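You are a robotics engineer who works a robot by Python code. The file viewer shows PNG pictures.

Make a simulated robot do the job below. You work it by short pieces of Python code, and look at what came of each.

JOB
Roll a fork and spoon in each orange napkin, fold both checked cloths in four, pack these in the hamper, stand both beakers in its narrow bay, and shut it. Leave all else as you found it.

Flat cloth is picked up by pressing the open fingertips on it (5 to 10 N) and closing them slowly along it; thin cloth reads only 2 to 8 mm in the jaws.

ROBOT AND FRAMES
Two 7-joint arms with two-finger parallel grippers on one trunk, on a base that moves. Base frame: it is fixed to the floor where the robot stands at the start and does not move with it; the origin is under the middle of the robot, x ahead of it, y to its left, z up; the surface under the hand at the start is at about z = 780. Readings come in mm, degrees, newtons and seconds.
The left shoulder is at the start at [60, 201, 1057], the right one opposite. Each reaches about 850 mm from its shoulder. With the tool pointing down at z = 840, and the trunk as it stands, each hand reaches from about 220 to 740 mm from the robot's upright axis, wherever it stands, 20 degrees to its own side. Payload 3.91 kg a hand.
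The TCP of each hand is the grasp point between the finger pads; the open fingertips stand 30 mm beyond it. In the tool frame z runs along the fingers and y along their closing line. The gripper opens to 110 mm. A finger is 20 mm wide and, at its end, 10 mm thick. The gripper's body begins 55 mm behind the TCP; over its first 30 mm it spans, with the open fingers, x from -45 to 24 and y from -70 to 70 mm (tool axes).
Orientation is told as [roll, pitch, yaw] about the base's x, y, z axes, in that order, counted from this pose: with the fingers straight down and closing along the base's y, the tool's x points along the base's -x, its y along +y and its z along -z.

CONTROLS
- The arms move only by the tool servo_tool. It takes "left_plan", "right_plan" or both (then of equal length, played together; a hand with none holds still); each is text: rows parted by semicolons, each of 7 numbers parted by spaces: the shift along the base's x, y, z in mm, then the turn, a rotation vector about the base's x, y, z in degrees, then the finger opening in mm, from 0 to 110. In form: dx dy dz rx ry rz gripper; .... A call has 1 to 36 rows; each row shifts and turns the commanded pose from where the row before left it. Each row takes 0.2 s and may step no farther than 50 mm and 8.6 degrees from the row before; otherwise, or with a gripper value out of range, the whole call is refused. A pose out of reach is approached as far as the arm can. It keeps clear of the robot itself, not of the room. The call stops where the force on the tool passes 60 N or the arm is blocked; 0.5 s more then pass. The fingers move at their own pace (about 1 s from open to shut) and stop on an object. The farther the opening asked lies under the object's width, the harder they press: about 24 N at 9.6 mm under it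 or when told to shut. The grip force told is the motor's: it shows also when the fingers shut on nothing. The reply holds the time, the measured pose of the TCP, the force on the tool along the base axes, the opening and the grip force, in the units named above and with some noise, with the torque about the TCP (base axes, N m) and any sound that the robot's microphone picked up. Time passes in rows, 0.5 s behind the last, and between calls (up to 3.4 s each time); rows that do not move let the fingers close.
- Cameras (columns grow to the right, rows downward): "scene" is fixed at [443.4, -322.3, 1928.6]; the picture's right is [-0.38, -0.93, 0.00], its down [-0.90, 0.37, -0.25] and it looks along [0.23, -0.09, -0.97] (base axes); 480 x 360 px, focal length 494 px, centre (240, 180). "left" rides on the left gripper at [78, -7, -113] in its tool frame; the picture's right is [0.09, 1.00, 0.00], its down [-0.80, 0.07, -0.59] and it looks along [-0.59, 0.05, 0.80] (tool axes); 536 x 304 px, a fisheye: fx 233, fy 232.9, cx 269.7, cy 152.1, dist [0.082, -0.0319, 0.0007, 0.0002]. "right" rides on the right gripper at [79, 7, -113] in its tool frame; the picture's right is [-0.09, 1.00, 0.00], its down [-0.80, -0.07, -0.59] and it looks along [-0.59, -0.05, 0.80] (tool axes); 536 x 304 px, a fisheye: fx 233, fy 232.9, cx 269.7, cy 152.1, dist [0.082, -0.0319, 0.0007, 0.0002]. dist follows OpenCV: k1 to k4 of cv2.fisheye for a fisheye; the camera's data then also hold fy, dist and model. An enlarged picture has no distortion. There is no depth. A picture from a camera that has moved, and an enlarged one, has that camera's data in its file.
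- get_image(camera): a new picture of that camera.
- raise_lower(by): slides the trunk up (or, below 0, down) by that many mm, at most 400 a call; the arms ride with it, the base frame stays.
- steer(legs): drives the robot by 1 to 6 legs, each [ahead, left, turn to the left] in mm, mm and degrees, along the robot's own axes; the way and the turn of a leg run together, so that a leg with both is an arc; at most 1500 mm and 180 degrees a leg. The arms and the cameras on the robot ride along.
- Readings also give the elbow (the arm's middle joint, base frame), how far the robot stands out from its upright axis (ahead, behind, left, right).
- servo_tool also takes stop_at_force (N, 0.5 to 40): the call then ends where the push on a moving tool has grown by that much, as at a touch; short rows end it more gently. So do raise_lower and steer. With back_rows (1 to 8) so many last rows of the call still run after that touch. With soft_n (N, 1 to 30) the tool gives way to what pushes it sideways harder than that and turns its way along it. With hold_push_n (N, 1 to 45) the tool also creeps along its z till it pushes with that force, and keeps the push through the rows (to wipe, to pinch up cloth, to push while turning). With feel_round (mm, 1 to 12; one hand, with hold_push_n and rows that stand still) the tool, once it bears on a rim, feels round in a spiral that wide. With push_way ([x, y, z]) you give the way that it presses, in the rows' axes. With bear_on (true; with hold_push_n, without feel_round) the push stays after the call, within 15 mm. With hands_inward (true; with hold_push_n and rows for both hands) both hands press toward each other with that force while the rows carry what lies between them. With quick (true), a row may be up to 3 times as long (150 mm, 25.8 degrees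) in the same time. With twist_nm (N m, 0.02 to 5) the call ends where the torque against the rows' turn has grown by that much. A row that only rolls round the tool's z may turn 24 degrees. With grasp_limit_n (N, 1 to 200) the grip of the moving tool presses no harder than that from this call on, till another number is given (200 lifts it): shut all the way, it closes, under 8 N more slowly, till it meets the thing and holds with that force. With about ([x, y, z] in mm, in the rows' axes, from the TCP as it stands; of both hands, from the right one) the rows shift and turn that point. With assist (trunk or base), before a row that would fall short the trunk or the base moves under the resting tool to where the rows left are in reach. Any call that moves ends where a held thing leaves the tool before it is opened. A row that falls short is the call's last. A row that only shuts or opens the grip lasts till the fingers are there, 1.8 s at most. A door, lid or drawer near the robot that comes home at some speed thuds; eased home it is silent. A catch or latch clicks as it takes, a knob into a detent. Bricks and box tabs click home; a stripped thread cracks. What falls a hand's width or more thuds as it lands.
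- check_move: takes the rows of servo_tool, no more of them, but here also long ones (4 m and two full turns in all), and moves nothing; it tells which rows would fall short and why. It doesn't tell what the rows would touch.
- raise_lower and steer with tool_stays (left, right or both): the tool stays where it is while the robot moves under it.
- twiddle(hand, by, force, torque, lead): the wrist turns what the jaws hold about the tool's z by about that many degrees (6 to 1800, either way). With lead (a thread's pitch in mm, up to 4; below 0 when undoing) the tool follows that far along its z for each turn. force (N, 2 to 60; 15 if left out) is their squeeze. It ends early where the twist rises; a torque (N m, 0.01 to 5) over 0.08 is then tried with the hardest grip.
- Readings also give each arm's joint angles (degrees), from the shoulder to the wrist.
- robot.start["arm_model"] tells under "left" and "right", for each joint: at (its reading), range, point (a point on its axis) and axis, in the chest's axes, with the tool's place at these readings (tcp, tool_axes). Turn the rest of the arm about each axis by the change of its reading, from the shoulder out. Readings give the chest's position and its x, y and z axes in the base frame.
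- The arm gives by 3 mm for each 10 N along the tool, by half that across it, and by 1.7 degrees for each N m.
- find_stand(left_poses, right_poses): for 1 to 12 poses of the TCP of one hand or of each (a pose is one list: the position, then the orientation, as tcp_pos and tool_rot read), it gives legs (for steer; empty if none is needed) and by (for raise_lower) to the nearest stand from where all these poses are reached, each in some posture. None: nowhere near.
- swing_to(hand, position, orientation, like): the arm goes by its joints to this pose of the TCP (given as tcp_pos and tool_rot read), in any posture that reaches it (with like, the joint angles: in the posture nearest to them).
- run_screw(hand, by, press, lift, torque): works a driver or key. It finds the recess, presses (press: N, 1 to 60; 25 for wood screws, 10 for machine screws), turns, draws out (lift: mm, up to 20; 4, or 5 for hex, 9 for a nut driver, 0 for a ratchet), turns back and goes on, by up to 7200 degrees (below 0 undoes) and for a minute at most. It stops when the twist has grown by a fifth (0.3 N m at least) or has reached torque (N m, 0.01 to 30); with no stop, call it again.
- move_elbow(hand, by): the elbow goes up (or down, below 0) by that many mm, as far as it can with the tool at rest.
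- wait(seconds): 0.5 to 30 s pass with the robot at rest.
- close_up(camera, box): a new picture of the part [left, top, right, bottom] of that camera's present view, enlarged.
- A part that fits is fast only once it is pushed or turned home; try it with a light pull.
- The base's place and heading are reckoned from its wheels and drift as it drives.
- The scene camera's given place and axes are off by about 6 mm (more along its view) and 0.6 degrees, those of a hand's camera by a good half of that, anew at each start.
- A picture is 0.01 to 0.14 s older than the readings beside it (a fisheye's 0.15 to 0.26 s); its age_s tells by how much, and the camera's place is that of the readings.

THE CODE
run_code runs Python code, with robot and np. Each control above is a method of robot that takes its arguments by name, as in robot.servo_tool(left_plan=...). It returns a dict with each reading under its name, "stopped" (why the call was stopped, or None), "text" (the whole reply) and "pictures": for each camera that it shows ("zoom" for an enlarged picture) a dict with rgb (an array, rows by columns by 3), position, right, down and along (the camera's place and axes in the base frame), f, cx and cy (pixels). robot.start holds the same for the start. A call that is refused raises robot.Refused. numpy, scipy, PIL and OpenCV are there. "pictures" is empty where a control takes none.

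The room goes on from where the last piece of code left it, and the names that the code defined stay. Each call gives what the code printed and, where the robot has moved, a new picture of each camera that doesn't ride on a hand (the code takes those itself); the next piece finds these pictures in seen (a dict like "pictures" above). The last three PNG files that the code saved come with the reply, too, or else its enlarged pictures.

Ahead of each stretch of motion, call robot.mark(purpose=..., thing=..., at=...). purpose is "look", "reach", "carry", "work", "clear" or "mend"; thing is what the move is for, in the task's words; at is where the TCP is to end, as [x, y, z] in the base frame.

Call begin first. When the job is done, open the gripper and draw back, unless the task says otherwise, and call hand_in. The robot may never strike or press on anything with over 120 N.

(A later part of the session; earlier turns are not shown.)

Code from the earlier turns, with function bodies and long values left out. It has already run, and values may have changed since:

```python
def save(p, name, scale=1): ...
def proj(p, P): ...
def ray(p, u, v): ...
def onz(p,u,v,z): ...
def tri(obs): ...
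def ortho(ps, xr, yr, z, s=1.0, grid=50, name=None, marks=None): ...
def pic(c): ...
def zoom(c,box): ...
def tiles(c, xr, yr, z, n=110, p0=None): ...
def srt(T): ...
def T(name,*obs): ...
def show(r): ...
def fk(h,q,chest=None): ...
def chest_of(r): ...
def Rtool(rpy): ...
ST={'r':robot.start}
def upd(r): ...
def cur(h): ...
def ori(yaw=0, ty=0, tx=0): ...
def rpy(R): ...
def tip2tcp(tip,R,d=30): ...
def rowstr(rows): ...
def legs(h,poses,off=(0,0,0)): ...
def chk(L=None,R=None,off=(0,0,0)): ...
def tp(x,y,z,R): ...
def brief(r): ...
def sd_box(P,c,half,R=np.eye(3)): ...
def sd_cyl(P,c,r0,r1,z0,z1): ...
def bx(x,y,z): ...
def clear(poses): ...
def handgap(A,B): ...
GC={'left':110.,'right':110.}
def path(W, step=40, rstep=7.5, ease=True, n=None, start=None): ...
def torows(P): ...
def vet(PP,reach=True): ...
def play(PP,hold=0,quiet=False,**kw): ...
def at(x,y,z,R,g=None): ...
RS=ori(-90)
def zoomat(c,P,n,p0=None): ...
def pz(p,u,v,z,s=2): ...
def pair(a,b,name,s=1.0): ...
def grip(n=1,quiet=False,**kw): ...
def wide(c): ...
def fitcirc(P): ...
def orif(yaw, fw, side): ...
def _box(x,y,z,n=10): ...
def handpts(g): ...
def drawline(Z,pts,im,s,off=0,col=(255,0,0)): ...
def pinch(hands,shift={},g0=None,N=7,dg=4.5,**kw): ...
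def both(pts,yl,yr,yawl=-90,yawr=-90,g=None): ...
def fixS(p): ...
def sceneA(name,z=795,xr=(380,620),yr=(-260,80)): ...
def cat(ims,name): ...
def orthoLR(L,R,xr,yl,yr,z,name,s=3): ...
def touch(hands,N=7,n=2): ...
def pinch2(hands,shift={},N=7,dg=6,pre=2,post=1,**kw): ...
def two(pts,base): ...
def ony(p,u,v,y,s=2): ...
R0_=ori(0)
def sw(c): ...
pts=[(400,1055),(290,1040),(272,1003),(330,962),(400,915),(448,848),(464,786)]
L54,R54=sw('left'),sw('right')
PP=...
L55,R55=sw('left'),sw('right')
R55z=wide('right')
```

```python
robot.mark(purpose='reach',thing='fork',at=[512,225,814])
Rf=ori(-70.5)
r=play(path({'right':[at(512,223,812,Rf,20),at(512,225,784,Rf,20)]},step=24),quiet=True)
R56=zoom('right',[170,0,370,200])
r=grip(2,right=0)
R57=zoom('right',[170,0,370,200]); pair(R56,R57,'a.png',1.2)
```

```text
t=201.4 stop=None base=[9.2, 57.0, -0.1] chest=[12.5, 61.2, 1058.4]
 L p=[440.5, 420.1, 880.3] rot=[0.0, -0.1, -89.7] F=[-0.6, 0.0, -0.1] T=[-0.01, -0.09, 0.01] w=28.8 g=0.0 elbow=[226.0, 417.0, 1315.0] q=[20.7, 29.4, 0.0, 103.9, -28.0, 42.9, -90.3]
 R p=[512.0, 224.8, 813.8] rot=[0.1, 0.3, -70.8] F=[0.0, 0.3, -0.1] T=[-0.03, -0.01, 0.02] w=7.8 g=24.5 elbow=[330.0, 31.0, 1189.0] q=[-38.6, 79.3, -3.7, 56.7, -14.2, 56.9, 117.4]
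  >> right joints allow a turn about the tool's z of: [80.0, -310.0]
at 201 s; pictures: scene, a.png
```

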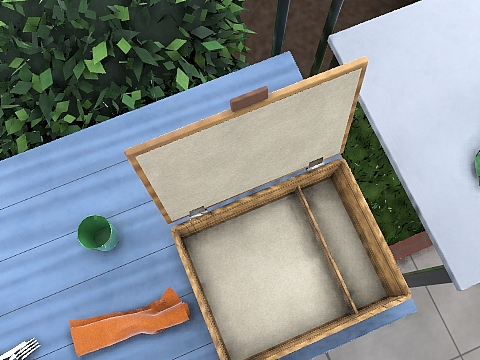

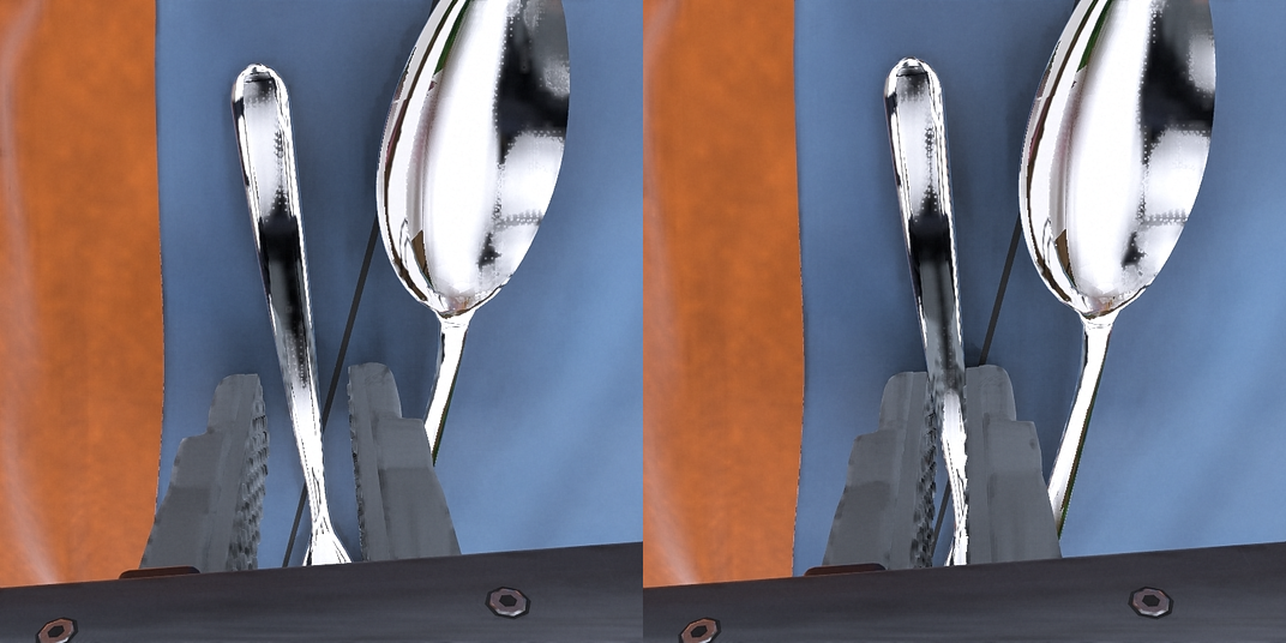

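```python
robot.mark(purpose='carry',thing='fork',at=[367,237,816])
PP=path({'right':[at(508,226,815,Rf),at(440,232,828,ori(-75)),at(369,237,800,ori(-79.5))]},step=30); vet(PP)
r=play(PP)
R58=wide('right'); R58s=sw('right'); ortho([R58s,R58],(300,560),(60,360),800,3.5,grid=20,name='a.png')
```

```text
right 7 rows; clearance {}
hand gap 40
every row is in reach
t=203.2 stop=None base=[9.2, 57.0, -0.1] chest=[12.2, 61.3, 1058.4]
 L p=[440.7, 420.1, 880.3] rot=[-0.1, -0.1, -89.7] F=[-0.5, 0.2, 0.0] T=[-0.04, -0.09, 0.02] w=28.8 g=0.2 elbow=[226.0, 417.0, 1315.0] q=[20.7, 29.4, 0.0, 103.8, -28.0, 42.9, -90.3]
 R p=[368.9, 236.6, 830.4] rot=[0.0, 0.1, -79.3] F=[-0.2, 0.1, -0.7] T=[0.01, -0.01, 0.0] w=8.1 g=23.8 elbow=[255.0, 52.0, 1264.0] q=[-53.8, 68.1, -6.5, 84.9, -9.6, 43.0, 137.7]
  >> right joints allow a turn about the tool's z of: [80.0, -340.0]
at 203 s; pictures: scene, a.png
```

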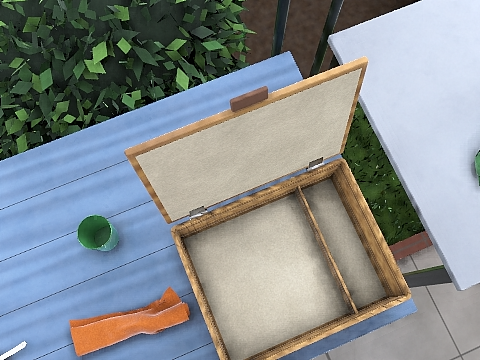

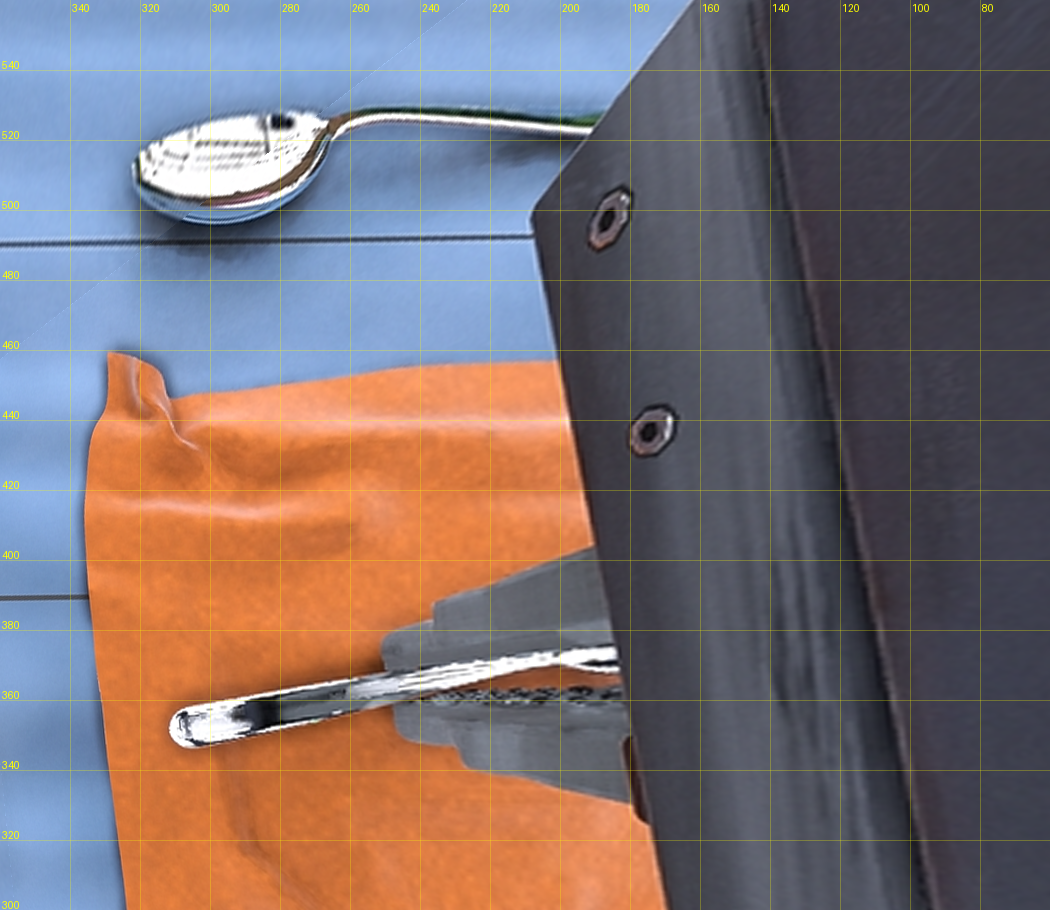

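```python
r=play(path({'right':[at(367,236,785,ori(-81.3))]},step=14),quiet=True)
robot.mark(purpose='clear',thing='fork',at=[367,236,850])
r=grip(1,right=20,quiet=True)
robot.mark(purpose='reach',thing='spoon',at=[544,224,814])
Rsp=ori(-82)
PP=path({'right':[at(370,236,815,ori(-81.3),20),at(460,230,835,Rsp,24),at(543,224,812,Rsp,24)]},step=35); vet(PP)
r=play(PP)
R59=wide('right'); ortho([R59],(460,620),(110,350),790,4,grid=20,name='a.png')
```

```text
right 8 rows; clearance {}
hand gap 40
every row is in reach
t=207.0 stop=None base=[9.2, 57.0, -0.1] chest=[12.5, 61.2, 1057.7]
 L p=[440.4, 420.0, 880.3] rot=[0.0, -0.1, -89.7] F=[-0.6, 0.1, -0.5] T=[-0.02, -0.09, 0.02] w=28.8 g=0.0 elbow=[225.0, 417.0, 1315.0] q=[20.7, 29.2, 0.0, 103.9, -27.9, 43.0, -90.3]
 R p=[542.5, 223.9, 841.6] rot=[0.1, -0.1, -82.2] F=[-0.1, 0.4, -0.6] T=[-0.06, -0.02, 0.01] w=24.0 g=0.0 elbow=[330.0, 35.0, 1182.0] q=[-38.8, 80.5, -7.3, 47.5, -9.8, 64.4, 124.1]
  >> right joints allow a turn about the tool's z of: [60.0, -310.0]
at 207 s; pictures: scene, a.png
```

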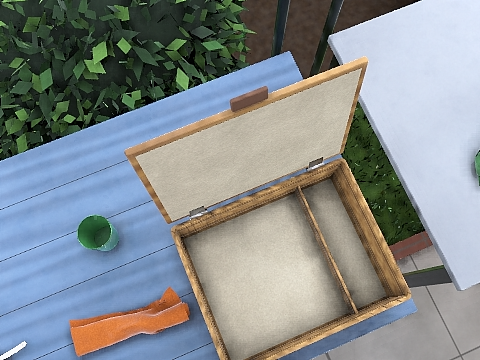

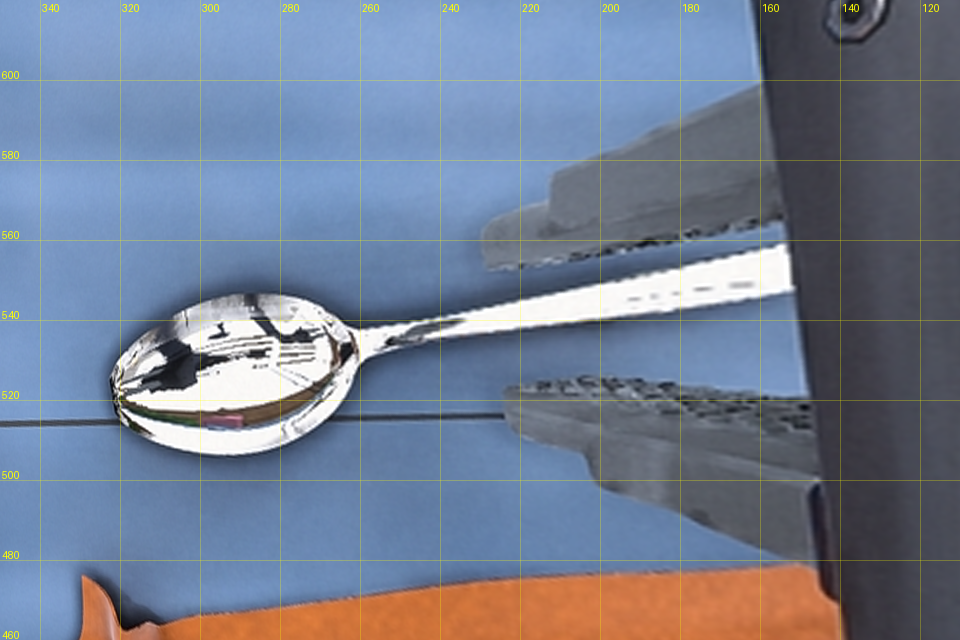

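```python
Rsp=ori(-80)
r=play(path({'right':[at(544.5,219,784.5,Rsp,22)]},step=18),quiet=True)
r=grip(2,right=0)
robot.mark(purpose='carry',thing='spoon',at=[392,203,816])
PP=path({'right':[at(540,218,815,Rsp),at(470,210,830,ori(-82)),at(393,203,806,ori(-84.6))]},step=30); vet(PP)
r=play(PP)
R60=wide('right'); R60s=sw('right'); ortho([R60s,R60],(300,500),(100,360),787,4,grid=20,name='a.png'); ortho([R60s,R60],(300,500),(100,360),813,4,grid=20,name='b.png')
```

```text
t=208.9 stop=None base=[9.2, 57.0, -0.1] chest=[12.6, 61.2, 1057.7]
 L p=[440.5, 420.1, 880.3] rot=[0.0, -0.1, -89.7] F=[-0.5, -0.2, -0.4] T=[0.02, -0.07, 0.02] w=28.8 g=0.0 elbow=[225.0, 417.0, 1315.0] q=[20.7, 29.3, 0.0, 103.9, -27.9, 43.0, -90.4]
 R p=[544.5, 219.3, 814.8] rot=[0.0, 0.0, -80.0] F=[-0.1, -0.1, 0.1] T=[0.02, -0.01, 0.01] w=6.9 g=24.0 elbow=[336.0, 35.0, 1168.0] q=[-37.5, 82.8, -7.2, 47.5, -10.3, 61.9, 121.6]
  >> right joints allow a turn about the tool's z of: [60.0, -310.0]
right 8 rows; clearance {}
hand gap 66
every row is in reach
t=210.9 stop=None base=[9.2, 57.0, -0.1] chest=[12.2, 61.1, 1057.8]
 L p=[440.7, 420.0, 880.2] rot=[-0.1, -0.1, -89.7] F=[-0.5, -0.1, -0.2] T=[0.0, -0.08, 0.01] w=28.8 g=0.2 elbow=[226.0, 417.0, 1315.0] q=[20.7, 29.3, 0.0, 103.8, -27.9, 43.0, -90.3]
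 R p=[393.3, 202.2, 836.0] rot=[-0.4, 0.1, -84.7] F=[-0.2, 0.2, -0.5] T=[-0.03, -0.02, 0.0] w=6.9 g=24.3 elbow=[268.0, 30.0, 1272.0] q=[-49.9, 65.2, -7.8, 87.2, -9.5, 42.8, 138.1]
  >> right joints allow a turn about the tool's z of: [80.0, -340.0]
at 211 s; pictures: scene, a.png, b.png
```

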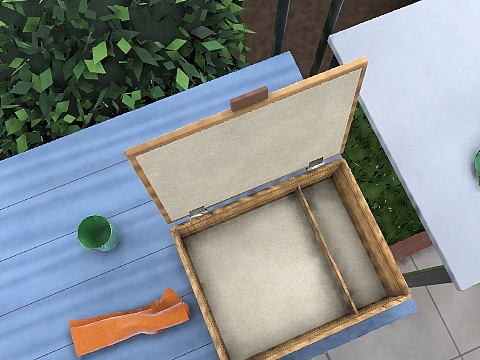

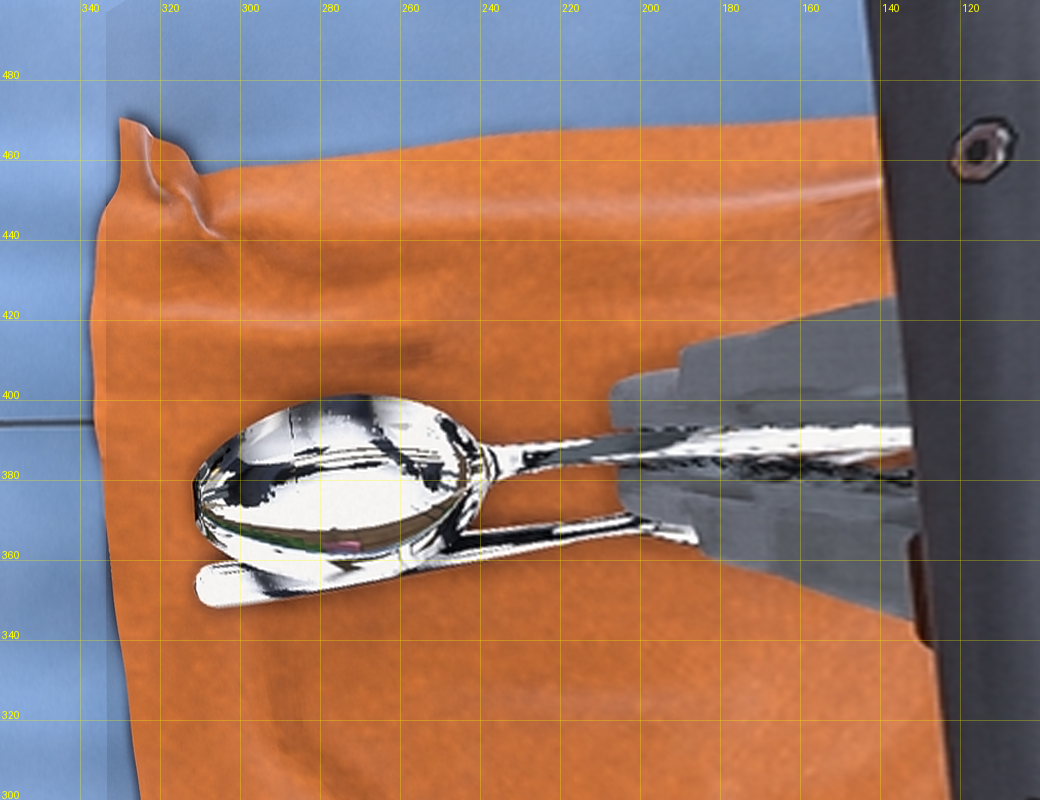

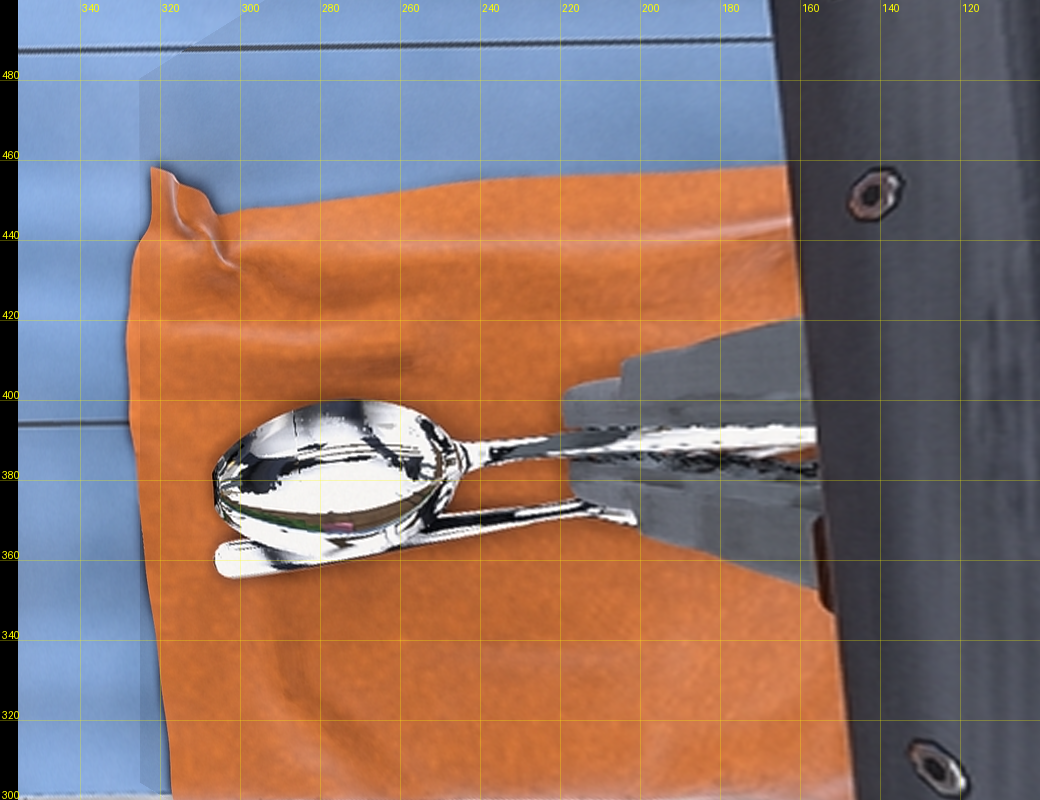

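```python
r=play(path({'right':[at(393.5,202,786.5,ori(-84.6))]},step=14),quiet=True)
robot.mark(purpose='clear',thing='spoon',at=[396,202,850])
r=upd(robot.servo_tool(right_plan='2 0 0 0 0 0 16')); GC['right']=16
robot.mark(purpose='reach',thing='left orange napkin',at=[453,205,811])
PP=path({'right':[at(396,201,818,ori(-85),18),at(430,150,832,ori(-87),29),at(460,120,806,ori(-87),29)],'left':[at(442,400,848,RS,29),at(445,335,835,ori(-87),29),at(448,288,806,ori(-85),29)]},step=30); vet(PP)
r=play(PP)
L61,R61=wide('left'),wide('right'); pair(L61,R61,'a.png',1.4)
orthoLR([L61],[R61],(320,520),(170,350),(60,240),782,'b.png',4)
```

```text
right 7 rows; clearance {}
left 7 rows; clearance {}
hand gap 24
every row is in reach
t=214.6 stop=None base=[9.2, 57.0, -0.1] chest=[12.5, 60.6, 1058.1]
 L p=[447.6, 288.2, 835.9] rot=[0.0, 0.1, -85.4] F=[-0.7, 0.4, 0.6] T=[-0.06, -0.11, 0.01] w=28.8 g=0.0 elbow=[286.0, 351.0, 1303.0] q=[0.4, 39.6, -5.4, 109.4, -31.5, 33.4, -63.0]
 R p=[460.1, 120.0, 835.6] rot=[0.2, -0.2, -86.6] F=[-0.2, 0.2, -0.3] T=[-0.03, -0.02, 0.0] w=28.8 g=0.0 elbow=[302.0, -22.0, 1273.0] q=[-38.8, 61.7, -10.2, 88.1, -12.1, 42.2, 129.4]
  >> left joints allow a turn about the tool's z of: [130.0, -290.0] | right joints allow a turn about the tool's z of: [90.0, -330.0]
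at 215 s; pictures: scene, a.png, b.png
```

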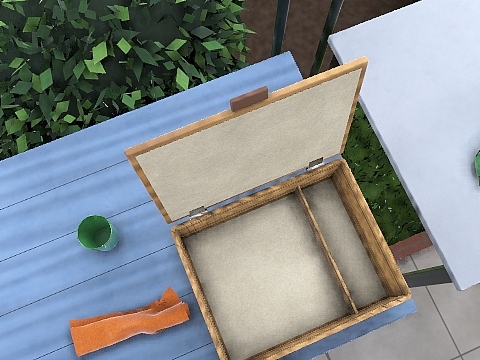

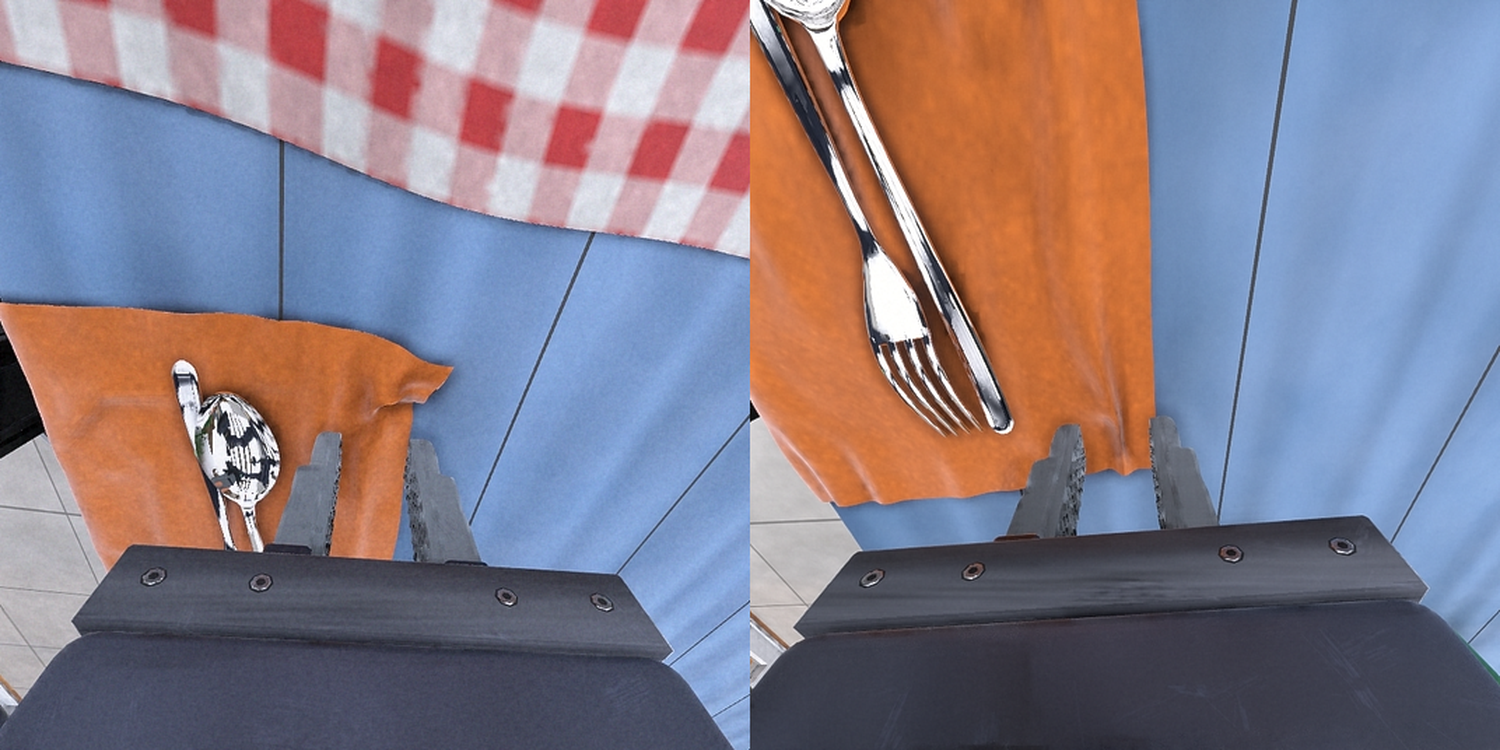

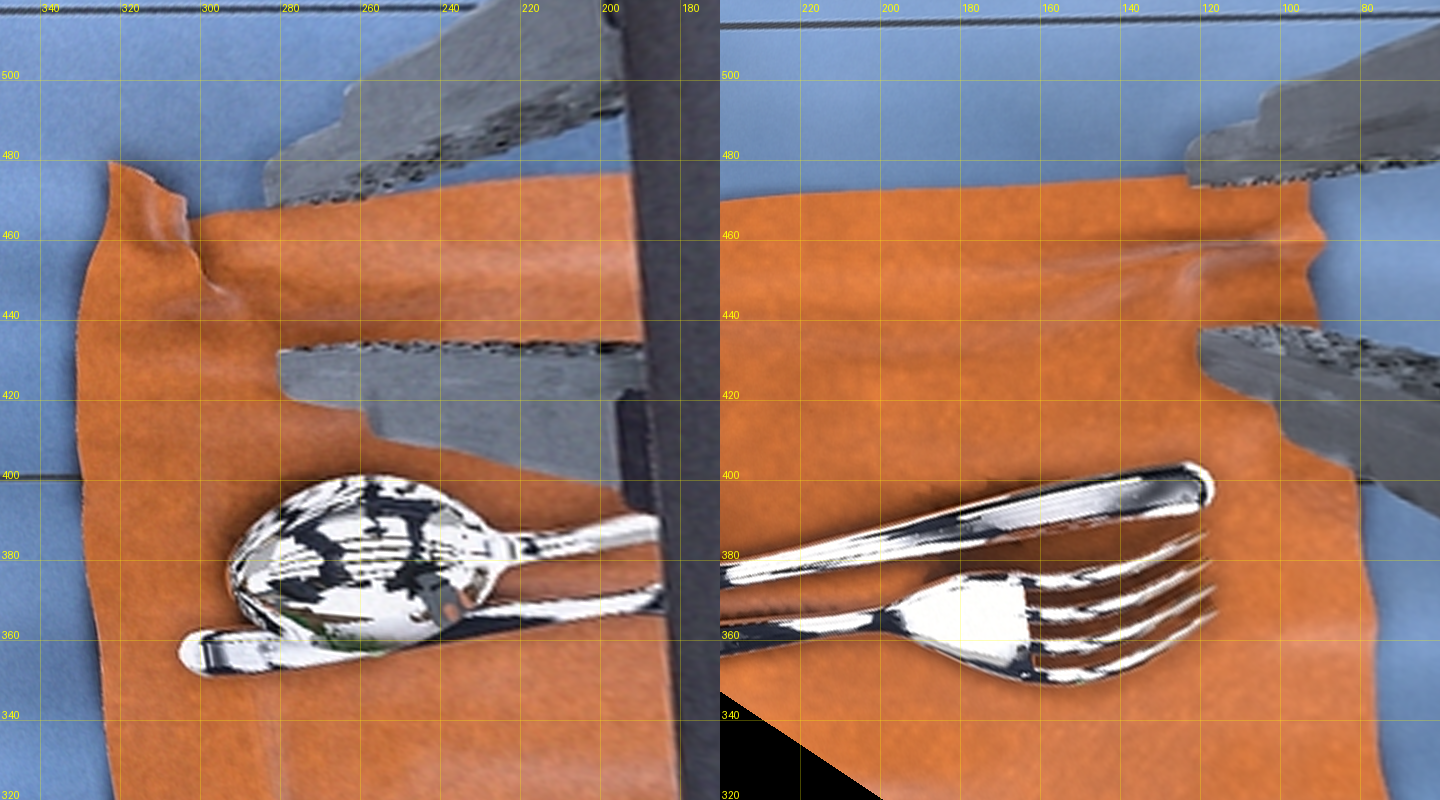

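```python
s=pic('scene'); save(s,'s.png',2)
L=pic('left'); R=pic('right'); pair(L,R,'lr.png',1.5)
sceneA('b.png',z=785,xr=(260,620),yr=(-260,360))
brief(ST['r'])
```

```text
t=214.6 stop=None base=[9.2, 57.0, -0.1] chest=[12.5, 60.6, 1058.1]
 L p=[447.6, 288.2, 835.9] rot=[0.0, 0.1, -85.4] F=[-0.7, 0.4, 0.6] T=[-0.06, -0.11, 0.01] w=28.8 g=0.0 elbow=[286.0, 351.0, 1303.0] q=[0.4, 39.6, -5.4, 109.4, -31.5, 33.4, -63.0]
 R p=[460.1, 120.0, 835.6] rot=[0.2, -0.2, -86.6] F=[-0.2, 0.2, -0.3] T=[-0.03, -0.02, 0.0] w=28.8 g=0.0 elbow=[302.0, -22.0, 1273.0] q=[-38.8, 61.7, -10.2, 88.1, -12.1, 42.2, 129.4]
  >> left joints allow a turn about the tool's z of: [130.0, -290.0] | right joints allow a turn about the tool's z of: [90.0, -330.0]
at 215 s; pictures: s.png, lr.png
```

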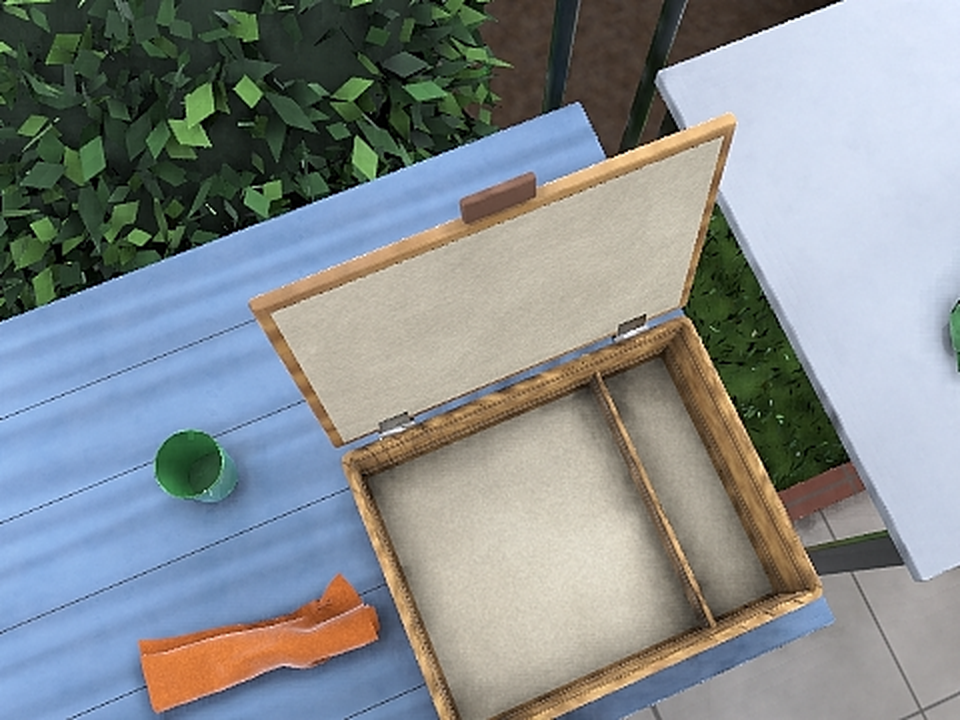

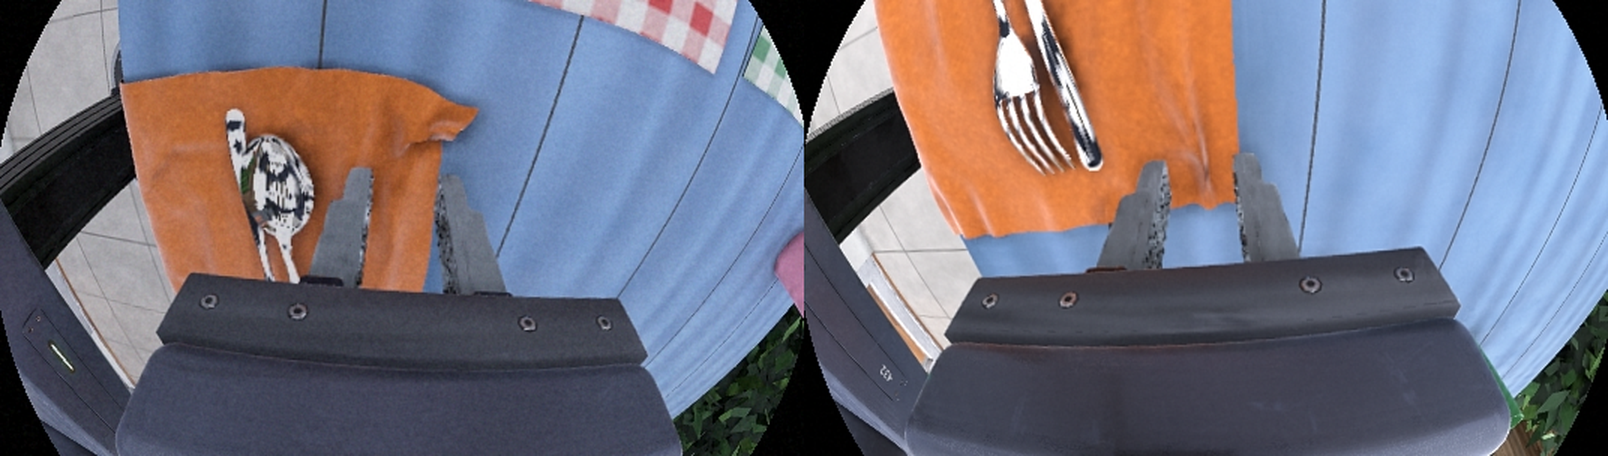

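```python
Lz=srt(tiles('left',(290,500),(190,345),783,n=150)) if 'srt' in globals() else None
Rz=srt(tiles('right',(290,500),(60,260),783,n=150))
orthoLR(Lz,Rz,(280,500),(180,350),(60,260),783,'b.png',s=3)
```

```text
at 215 s; pictures: b.png
```

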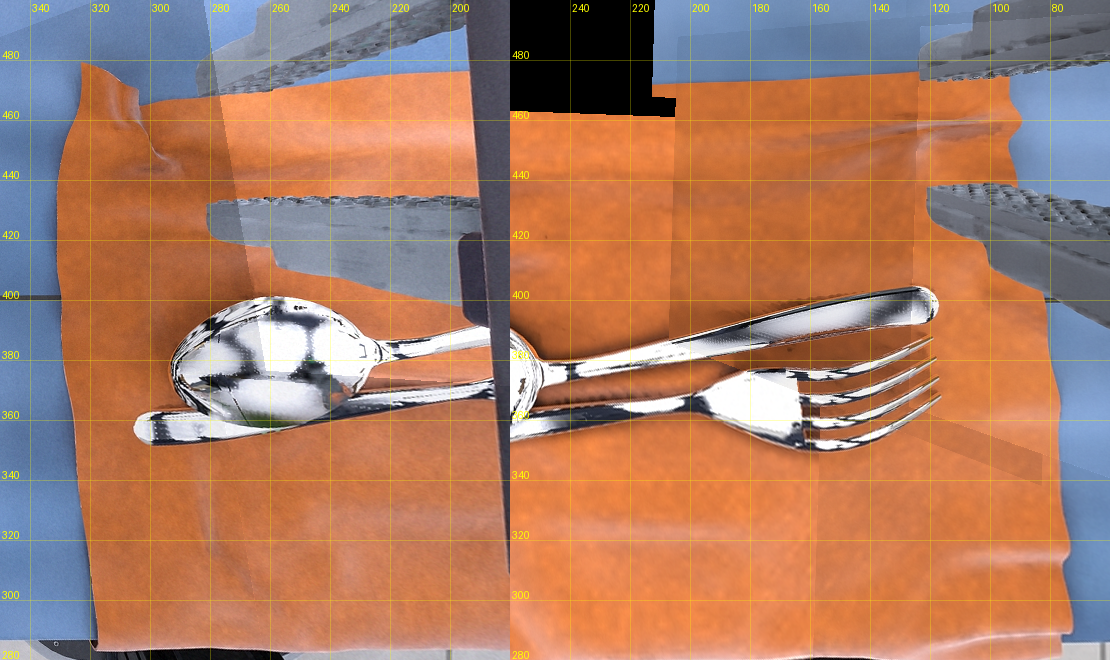

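```python
robot.mark(purpose='reach',thing='far edge of left orange napkin',at=[448,288,812])
PP=path({'left':[at(448.5,288,782.3,ori(-86),29)],'right':[at(460,120,782.3,ori(-87),29)]},step=14)
play(PP,quiet=True)
r=pinch2(['left','right'],{'left':(-11,-0.7,0),'right':(-11,-0.6,0)})
L=wide('left'); R=wide('right'); pair(L,R,'lr.png',1.0)
```

```text
t=222.2 stop=None base=[9.2, 57.0, -0.1] chest=[11.8, 60.4, 1058.1]
 L p=[438.8, 286.4, 811.3] rot=[0.2, 0.0, -86.0] F=[-0.7, 1.0, 7.4] T=[-0.13, -0.1, 0.01] w=8.4 g=3.7 elbow=[300.0, 347.0, 1291.0] q=[0.3, 42.7, -7.1, 110.9, -33.5, 28.4, -61.4]
 R p=[449.6, 119.4, 811.3] rot=[0.3, 0.1, -87.1] F=[0.4, 0.9, 4.8] T=[0.02, 0.05, 0.0] w=7.8 g=3.2 elbow=[306.0, -13.0, 1263.0] q=[-39.1, 64.1, -10.8, 90.0, -11.5, 37.7, 130.2]
  >> left joints allow a turn about the tool's z of: [130.0, -270.0] | right joints allow a turn about the tool's z of: [90.0, -340.0]
at 222 s; pictures: scene, lr.png
```

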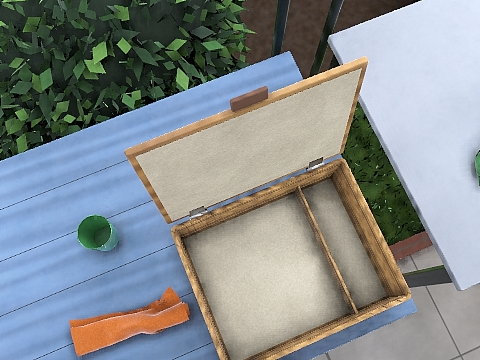

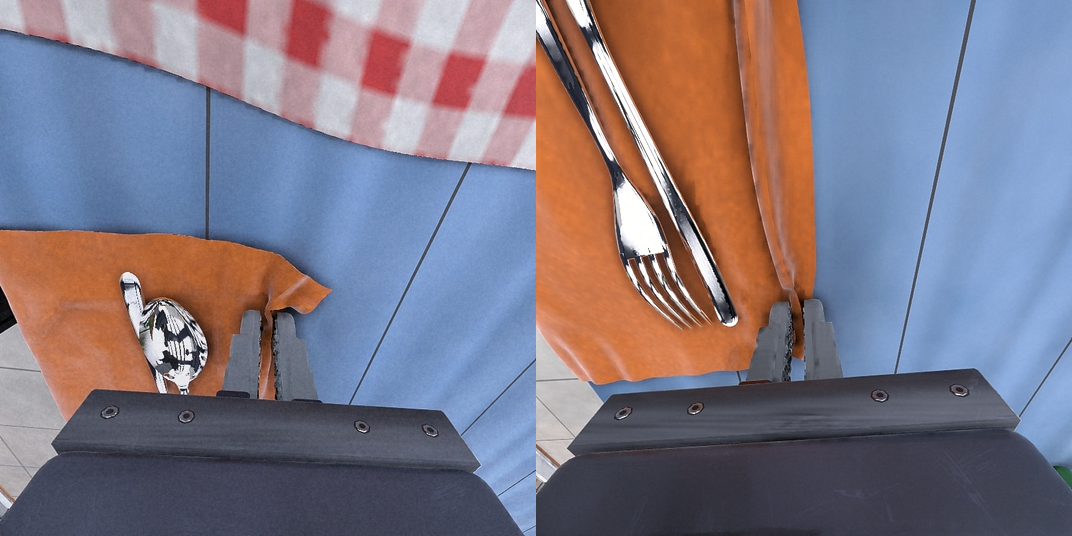

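```python
r=robot.get_image(camera='left'); print(r['text'][:1500]); 
L=wide('left'); R=wide('right'); pair(L,R,'lr.png',1.0)
```

```text
taken
at 222 s; pictures: lr.png
```

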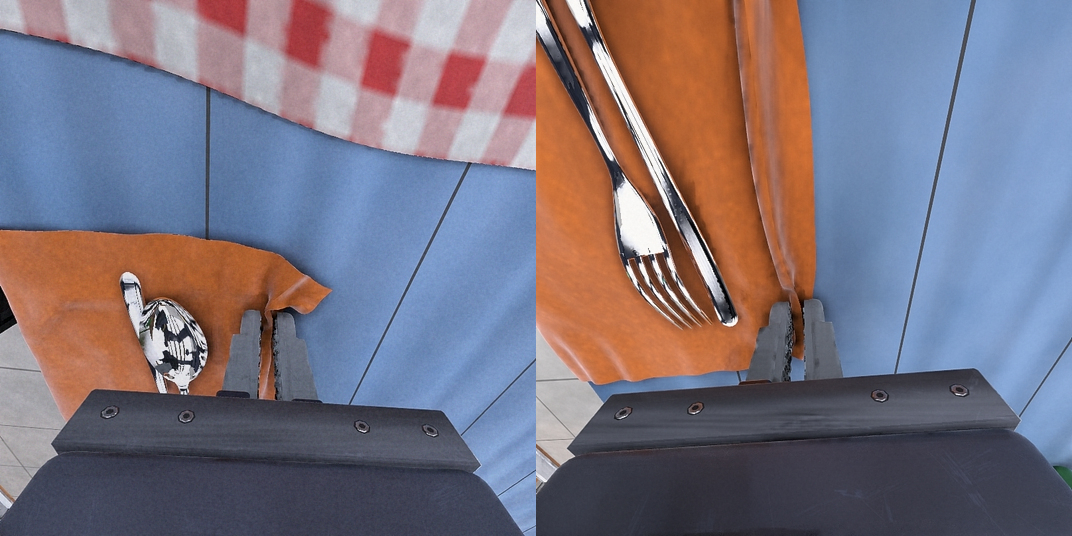

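```python
r=grip(1,left=0,right=0)
```

```text
t=222.5 stop=None base=[9.2, 57.0, -0.1] chest=[11.9, 60.4, 1058.1]
 L p=[438.8, 286.4, 811.3] rot=[0.2, 0.0, -86.0] F=[-0.3, 1.0, 7.0] T=[-0.12, -0.08, 0.01] w=8.4 g=3.1 elbow=[300.0, 347.0, 1291.0] q=[0.3, 42.7, -7.1, 111.0, -33.5, 28.4, -61.4]
 R p=[449.7, 119.4, 811.3] rot=[0.3, 0.1, -87.1] F=[0.3, 0.8, 5.4] T=[0.01, 0.05, 0.0] w=7.8 g=2.6 elbow=[306.0, -13.0, 1263.0] q=[-39.1, 64.1, -10.8, 90.0, -11.5, 37.7, 130.2]
  >> left joints allow a turn about the tool's z of: [130.0, -270.0] | right joints allow a turn about the tool's z of: [90.0, -340.0]
at 223 s; pictures: scene
```

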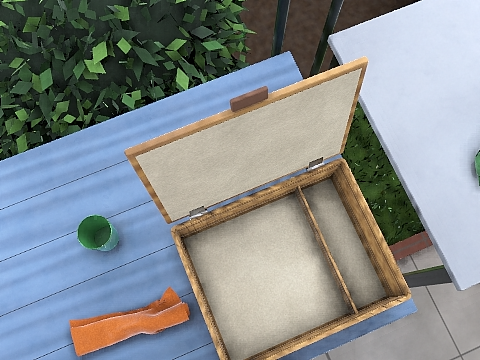

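```python
r=grip(2,left=0,right=0,grasp_limit_n=200)
```

```text
t=223.0 stop=None base=[9.2, 57.0, -0.1] chest=[11.9, 60.4, 1058.1]
 L p=[438.8, 286.4, 811.3] rot=[0.2, 0.0, -86.0] F=[-0.5, 1.0, 7.0] T=[-0.13, -0.11, 0.0] w=8.4 g=3.0 elbow=[300.0, 347.0, 1291.0] q=[0.3, 42.7, -7.1, 111.0, -33.5, 28.4, -61.4]
 R p=[449.6, 119.4, 811.3] rot=[0.3, 0.1, -87.1] F=[0.3, 0.8, 5.3] T=[0.01, 0.04, 0.0] w=7.8 g=2.9 elbow=[306.0, -13.0, 1263.0] q=[-39.1, 64.1, -10.8, 90.0, -11.5, 37.6, 130.2]
  >> left joints allow a turn about the tool's z of: [130.0, -270.0] | right joints allow a turn about the tool's z of: [90.0, -340.0]
at 223 s; pictures: scene
```

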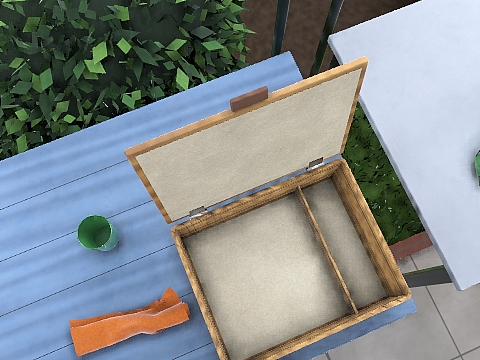

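```python
pl=rowstr([[0]*6+[4]]+[[0]*7]*2)
r=upd(robot.servo_tool(left_plan=pl,right_plan=pl,grasp_limit_n=200)); brief(r)
L=wide('left'); R=wide('right'); pair(L,R,'lr.png',1.0)
```

```text
t=224.2 stop=stopped in row 1 (right hand): the held thing left the tool; the commanded pose is now the measured one base=[9.2, 57.0, -0.1] chest=[12.4, 60.5, 1058.0]
 L p=[438.8, 286.4, 811.8] rot=[0.0, -0.1, -86.0] F=[-0.2, 0.5, 0.4] T=[-0.1, -0.03, 0.02] w=7.2 g=9.5 elbow=[299.0, 348.0, 1291.0] q=[0.5, 42.6, -6.8, 110.9, -33.3, 28.8, -61.7]
 R p=[449.8, 119.5, 811.4] rot=[0.2, 0.0, -87.2] F=[0.4, 0.2, 1.3] T=[-0.01, 0.03, 0.0] w=3.6 g=0.2 elbow=[306.0, -13.0, 1263.0] q=[-39.2, 64.1, -10.8, 90.0, -11.4, 37.9, 130.2]
  >> left joints allow a turn about the tool's z of: [130.0, -270.0] | right joints allow a turn about the tool's z of: [90.0, -340.0] | stopped in row 1 (right hand): the held thing left the tool; the commanded pose is now the measured one
at 224 s; pictures: scene, lr.png
```

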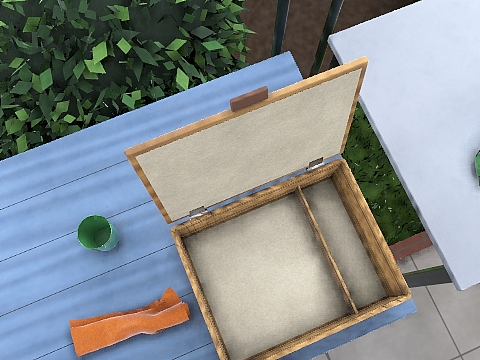

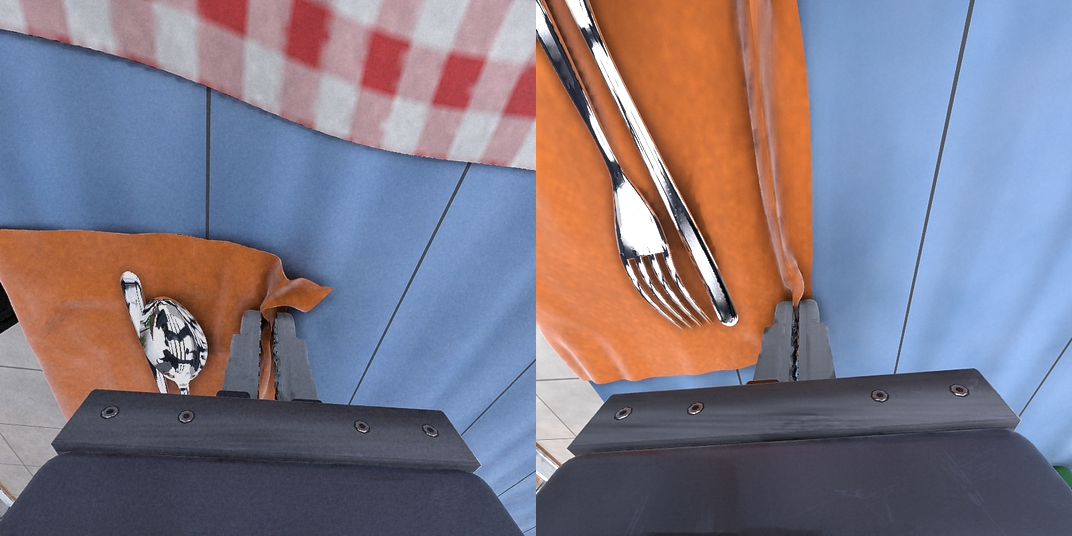

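```python
r=grip(2,left=0,right=0,grasp_limit_n=200)
L=wide('left'); R=wide('right'); pair(L,R,'lr.png',1.0)
```

```text
t=225.3 stop=None base=[9.2, 57.0, -0.1] chest=[12.3, 60.5, 1058.1]
 L p=[438.5, 286.3, 812.5] rot=[-0.1, -0.1, -85.9] F=[-0.8, 0.6, 2.6] T=[-0.04, -0.03, 0.0] w=2.1 g=23.8 elbow=[299.0, 348.0, 1292.0] q=[0.6, 42.5, -6.7, 110.9, -33.2, 29.0, -61.8]
 R p=[449.6, 119.4, 811.8] rot=[0.1, 0.0, -87.2] F=[0.3, 0.3, 1.5] T=[-0.02, 0.02, 0.0] w=2.1 g=24.2 elbow=[306.0, -13.0, 1263.0] q=[-39.2, 64.0, -10.8, 90.0, -11.4, 37.9, 130.2]
  >> left joints allow a turn about the tool's z of: [130.0, -270.0] | right joints allow a turn about the tool's z of: [90.0, -340.0]
at 225 s; pictures: scene, lr.png
```

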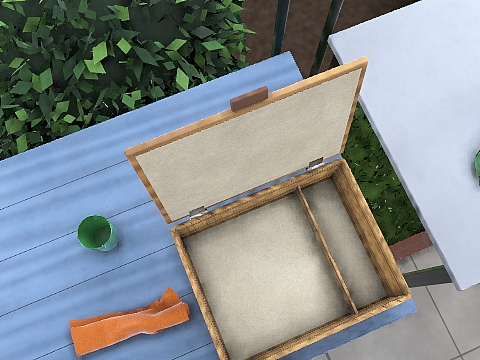

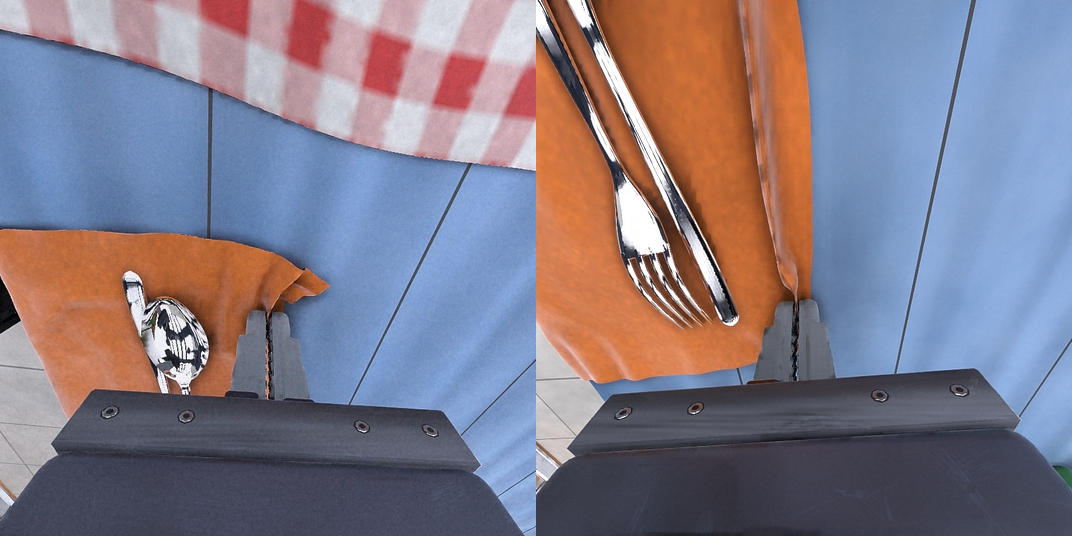

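```python
robot.mark(purpose='carry',thing='left orange napkin with fork and spoon',at=[548,288,817])
PP=path({'left':[at(460,286.5,786.5,ori(-87)),at(548,288,787,ori(-90))],'right':[at(468,119.5,786.5,ori(-88)),at(546,120.5,787,ori(-90))]},step=14)
vet(PP); r=play(PP)
Lz=srt(tiles('left',(300,600),(190,345),783,n=150))
Rz=srt(tiles('right',(300,600),(60,260),783,n=150))
orthoLR(Lz,Rz,(280,600),(180,350),(60,260),783,'b.png',s=3)
```

```text
left 9 rows; clearance {}
right 9 rows; clearance {}
hand gap 23
every row is in reach
t=227.6 stop=None base=[9.2, 57.0, -0.1] chest=[12.9, 60.5, 1058.1]
 L p=[547.5, 288.2, 815.9] rot=[0.3, -0.1, -90.0] F=[-0.5, 0.3, 0.4] T=[-0.06, -0.07, 0.01] w=2.1 g=23.5 elbow=[336.1, 352.0, 1246.0] q=[4.7, 52.0, 0.1, 86.1, -29.6, 43.8, -72.7]
 R p=[546.0, 120.7, 816.6] rot=[0.1, 0.0, -90.0] F=[-0.4, 0.0, -0.9] T=[0.0, -0.04, 0.01] w=2.1 g=24.1 elbow=[341.0, -18.0, 1217.0] q=[-32.3, 71.6, -10.8, 67.1, -9.5, 51.4, 124.4]
  >> left joints allow a turn about the tool's z of: [120.0, -300.0] | right joints allow a turn about the tool's z of: [80.0, -320.0]
at 228 s; pictures: scene, b.png
```

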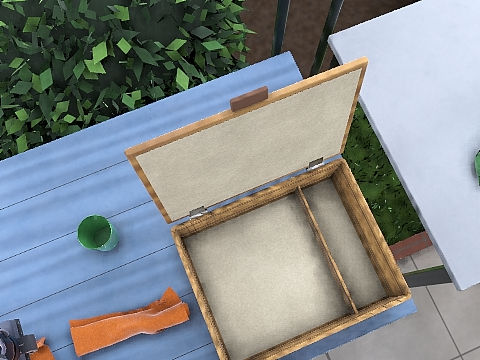

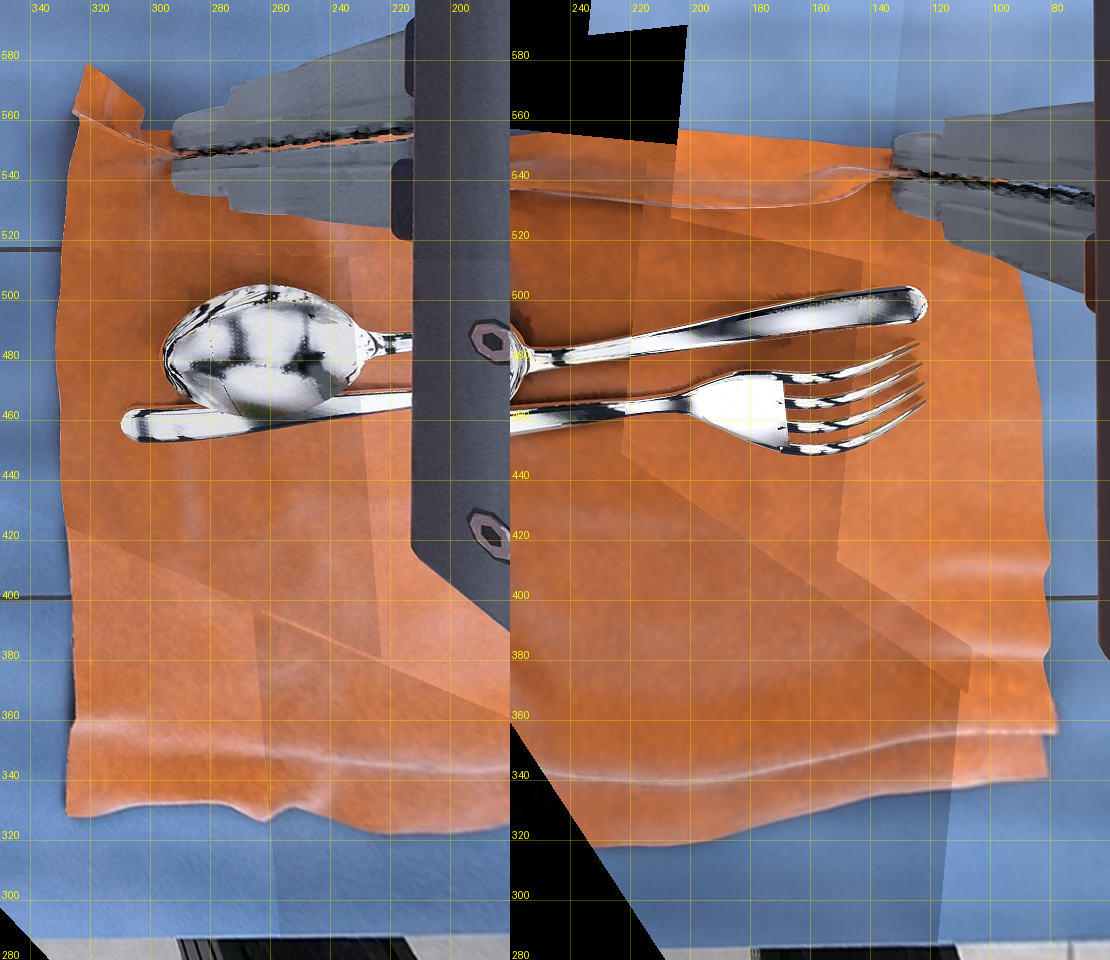

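```python
robot.mark(purpose='work',thing='left orange napkin: first turn over fork and spoon',at=[457,288,837])
W=both([(540,809,3),(523,825,8),(503,829,13),(484,822,18),(468,809,22)],288,120.5)
PP=path(W,step=16); vet(PP); r=play(PP)
L=sw('left'); R=sw('right'); pair(L,R,'lr.png',1.0)
L=wide('left'); R=wide('right'); pair(L,R,'lr2.png',1.0)
```

```text
left 9 rows; clearance {}
right 9 rows; clearance {}
hand gap 24
every row is in reach
t=229.9 stop=None base=[9.2, 57.0, -0.1] chest=[12.2, 60.5, 1058.1]
 L p=[457.1, 287.6, 837.2] rot=[21.7, 0.3, -89.9] F=[-0.5, 0.2, 0.6] T=[-0.04, -0.05, 0.0] w=2.1 g=23.9 elbow=[279.0, 268.0, 1324.0] q=[-21.9, 41.8, -34.0, 122.9, -46.6, -4.2, -46.9]
 R p=[456.5, 119.9, 837.2] rot=[21.7, 0.1, -89.9] F=[0.0, 0.2, -0.5] T=[-0.02, 0.01, 0.0] w=2.1 g=23.5 elbow=[224.0, 49.0, 1291.0] q=[-59.2, 63.1, -28.4, 103.0, -15.1, 15.4, 146.4]
  >> left joints allow a turn about the tool's z of: [130.0, -360.0] | right joints allow a turn about the tool's z of: [90.0, -360.0]
at 230 s; pictures: scene, lr.png, lr2.png
```

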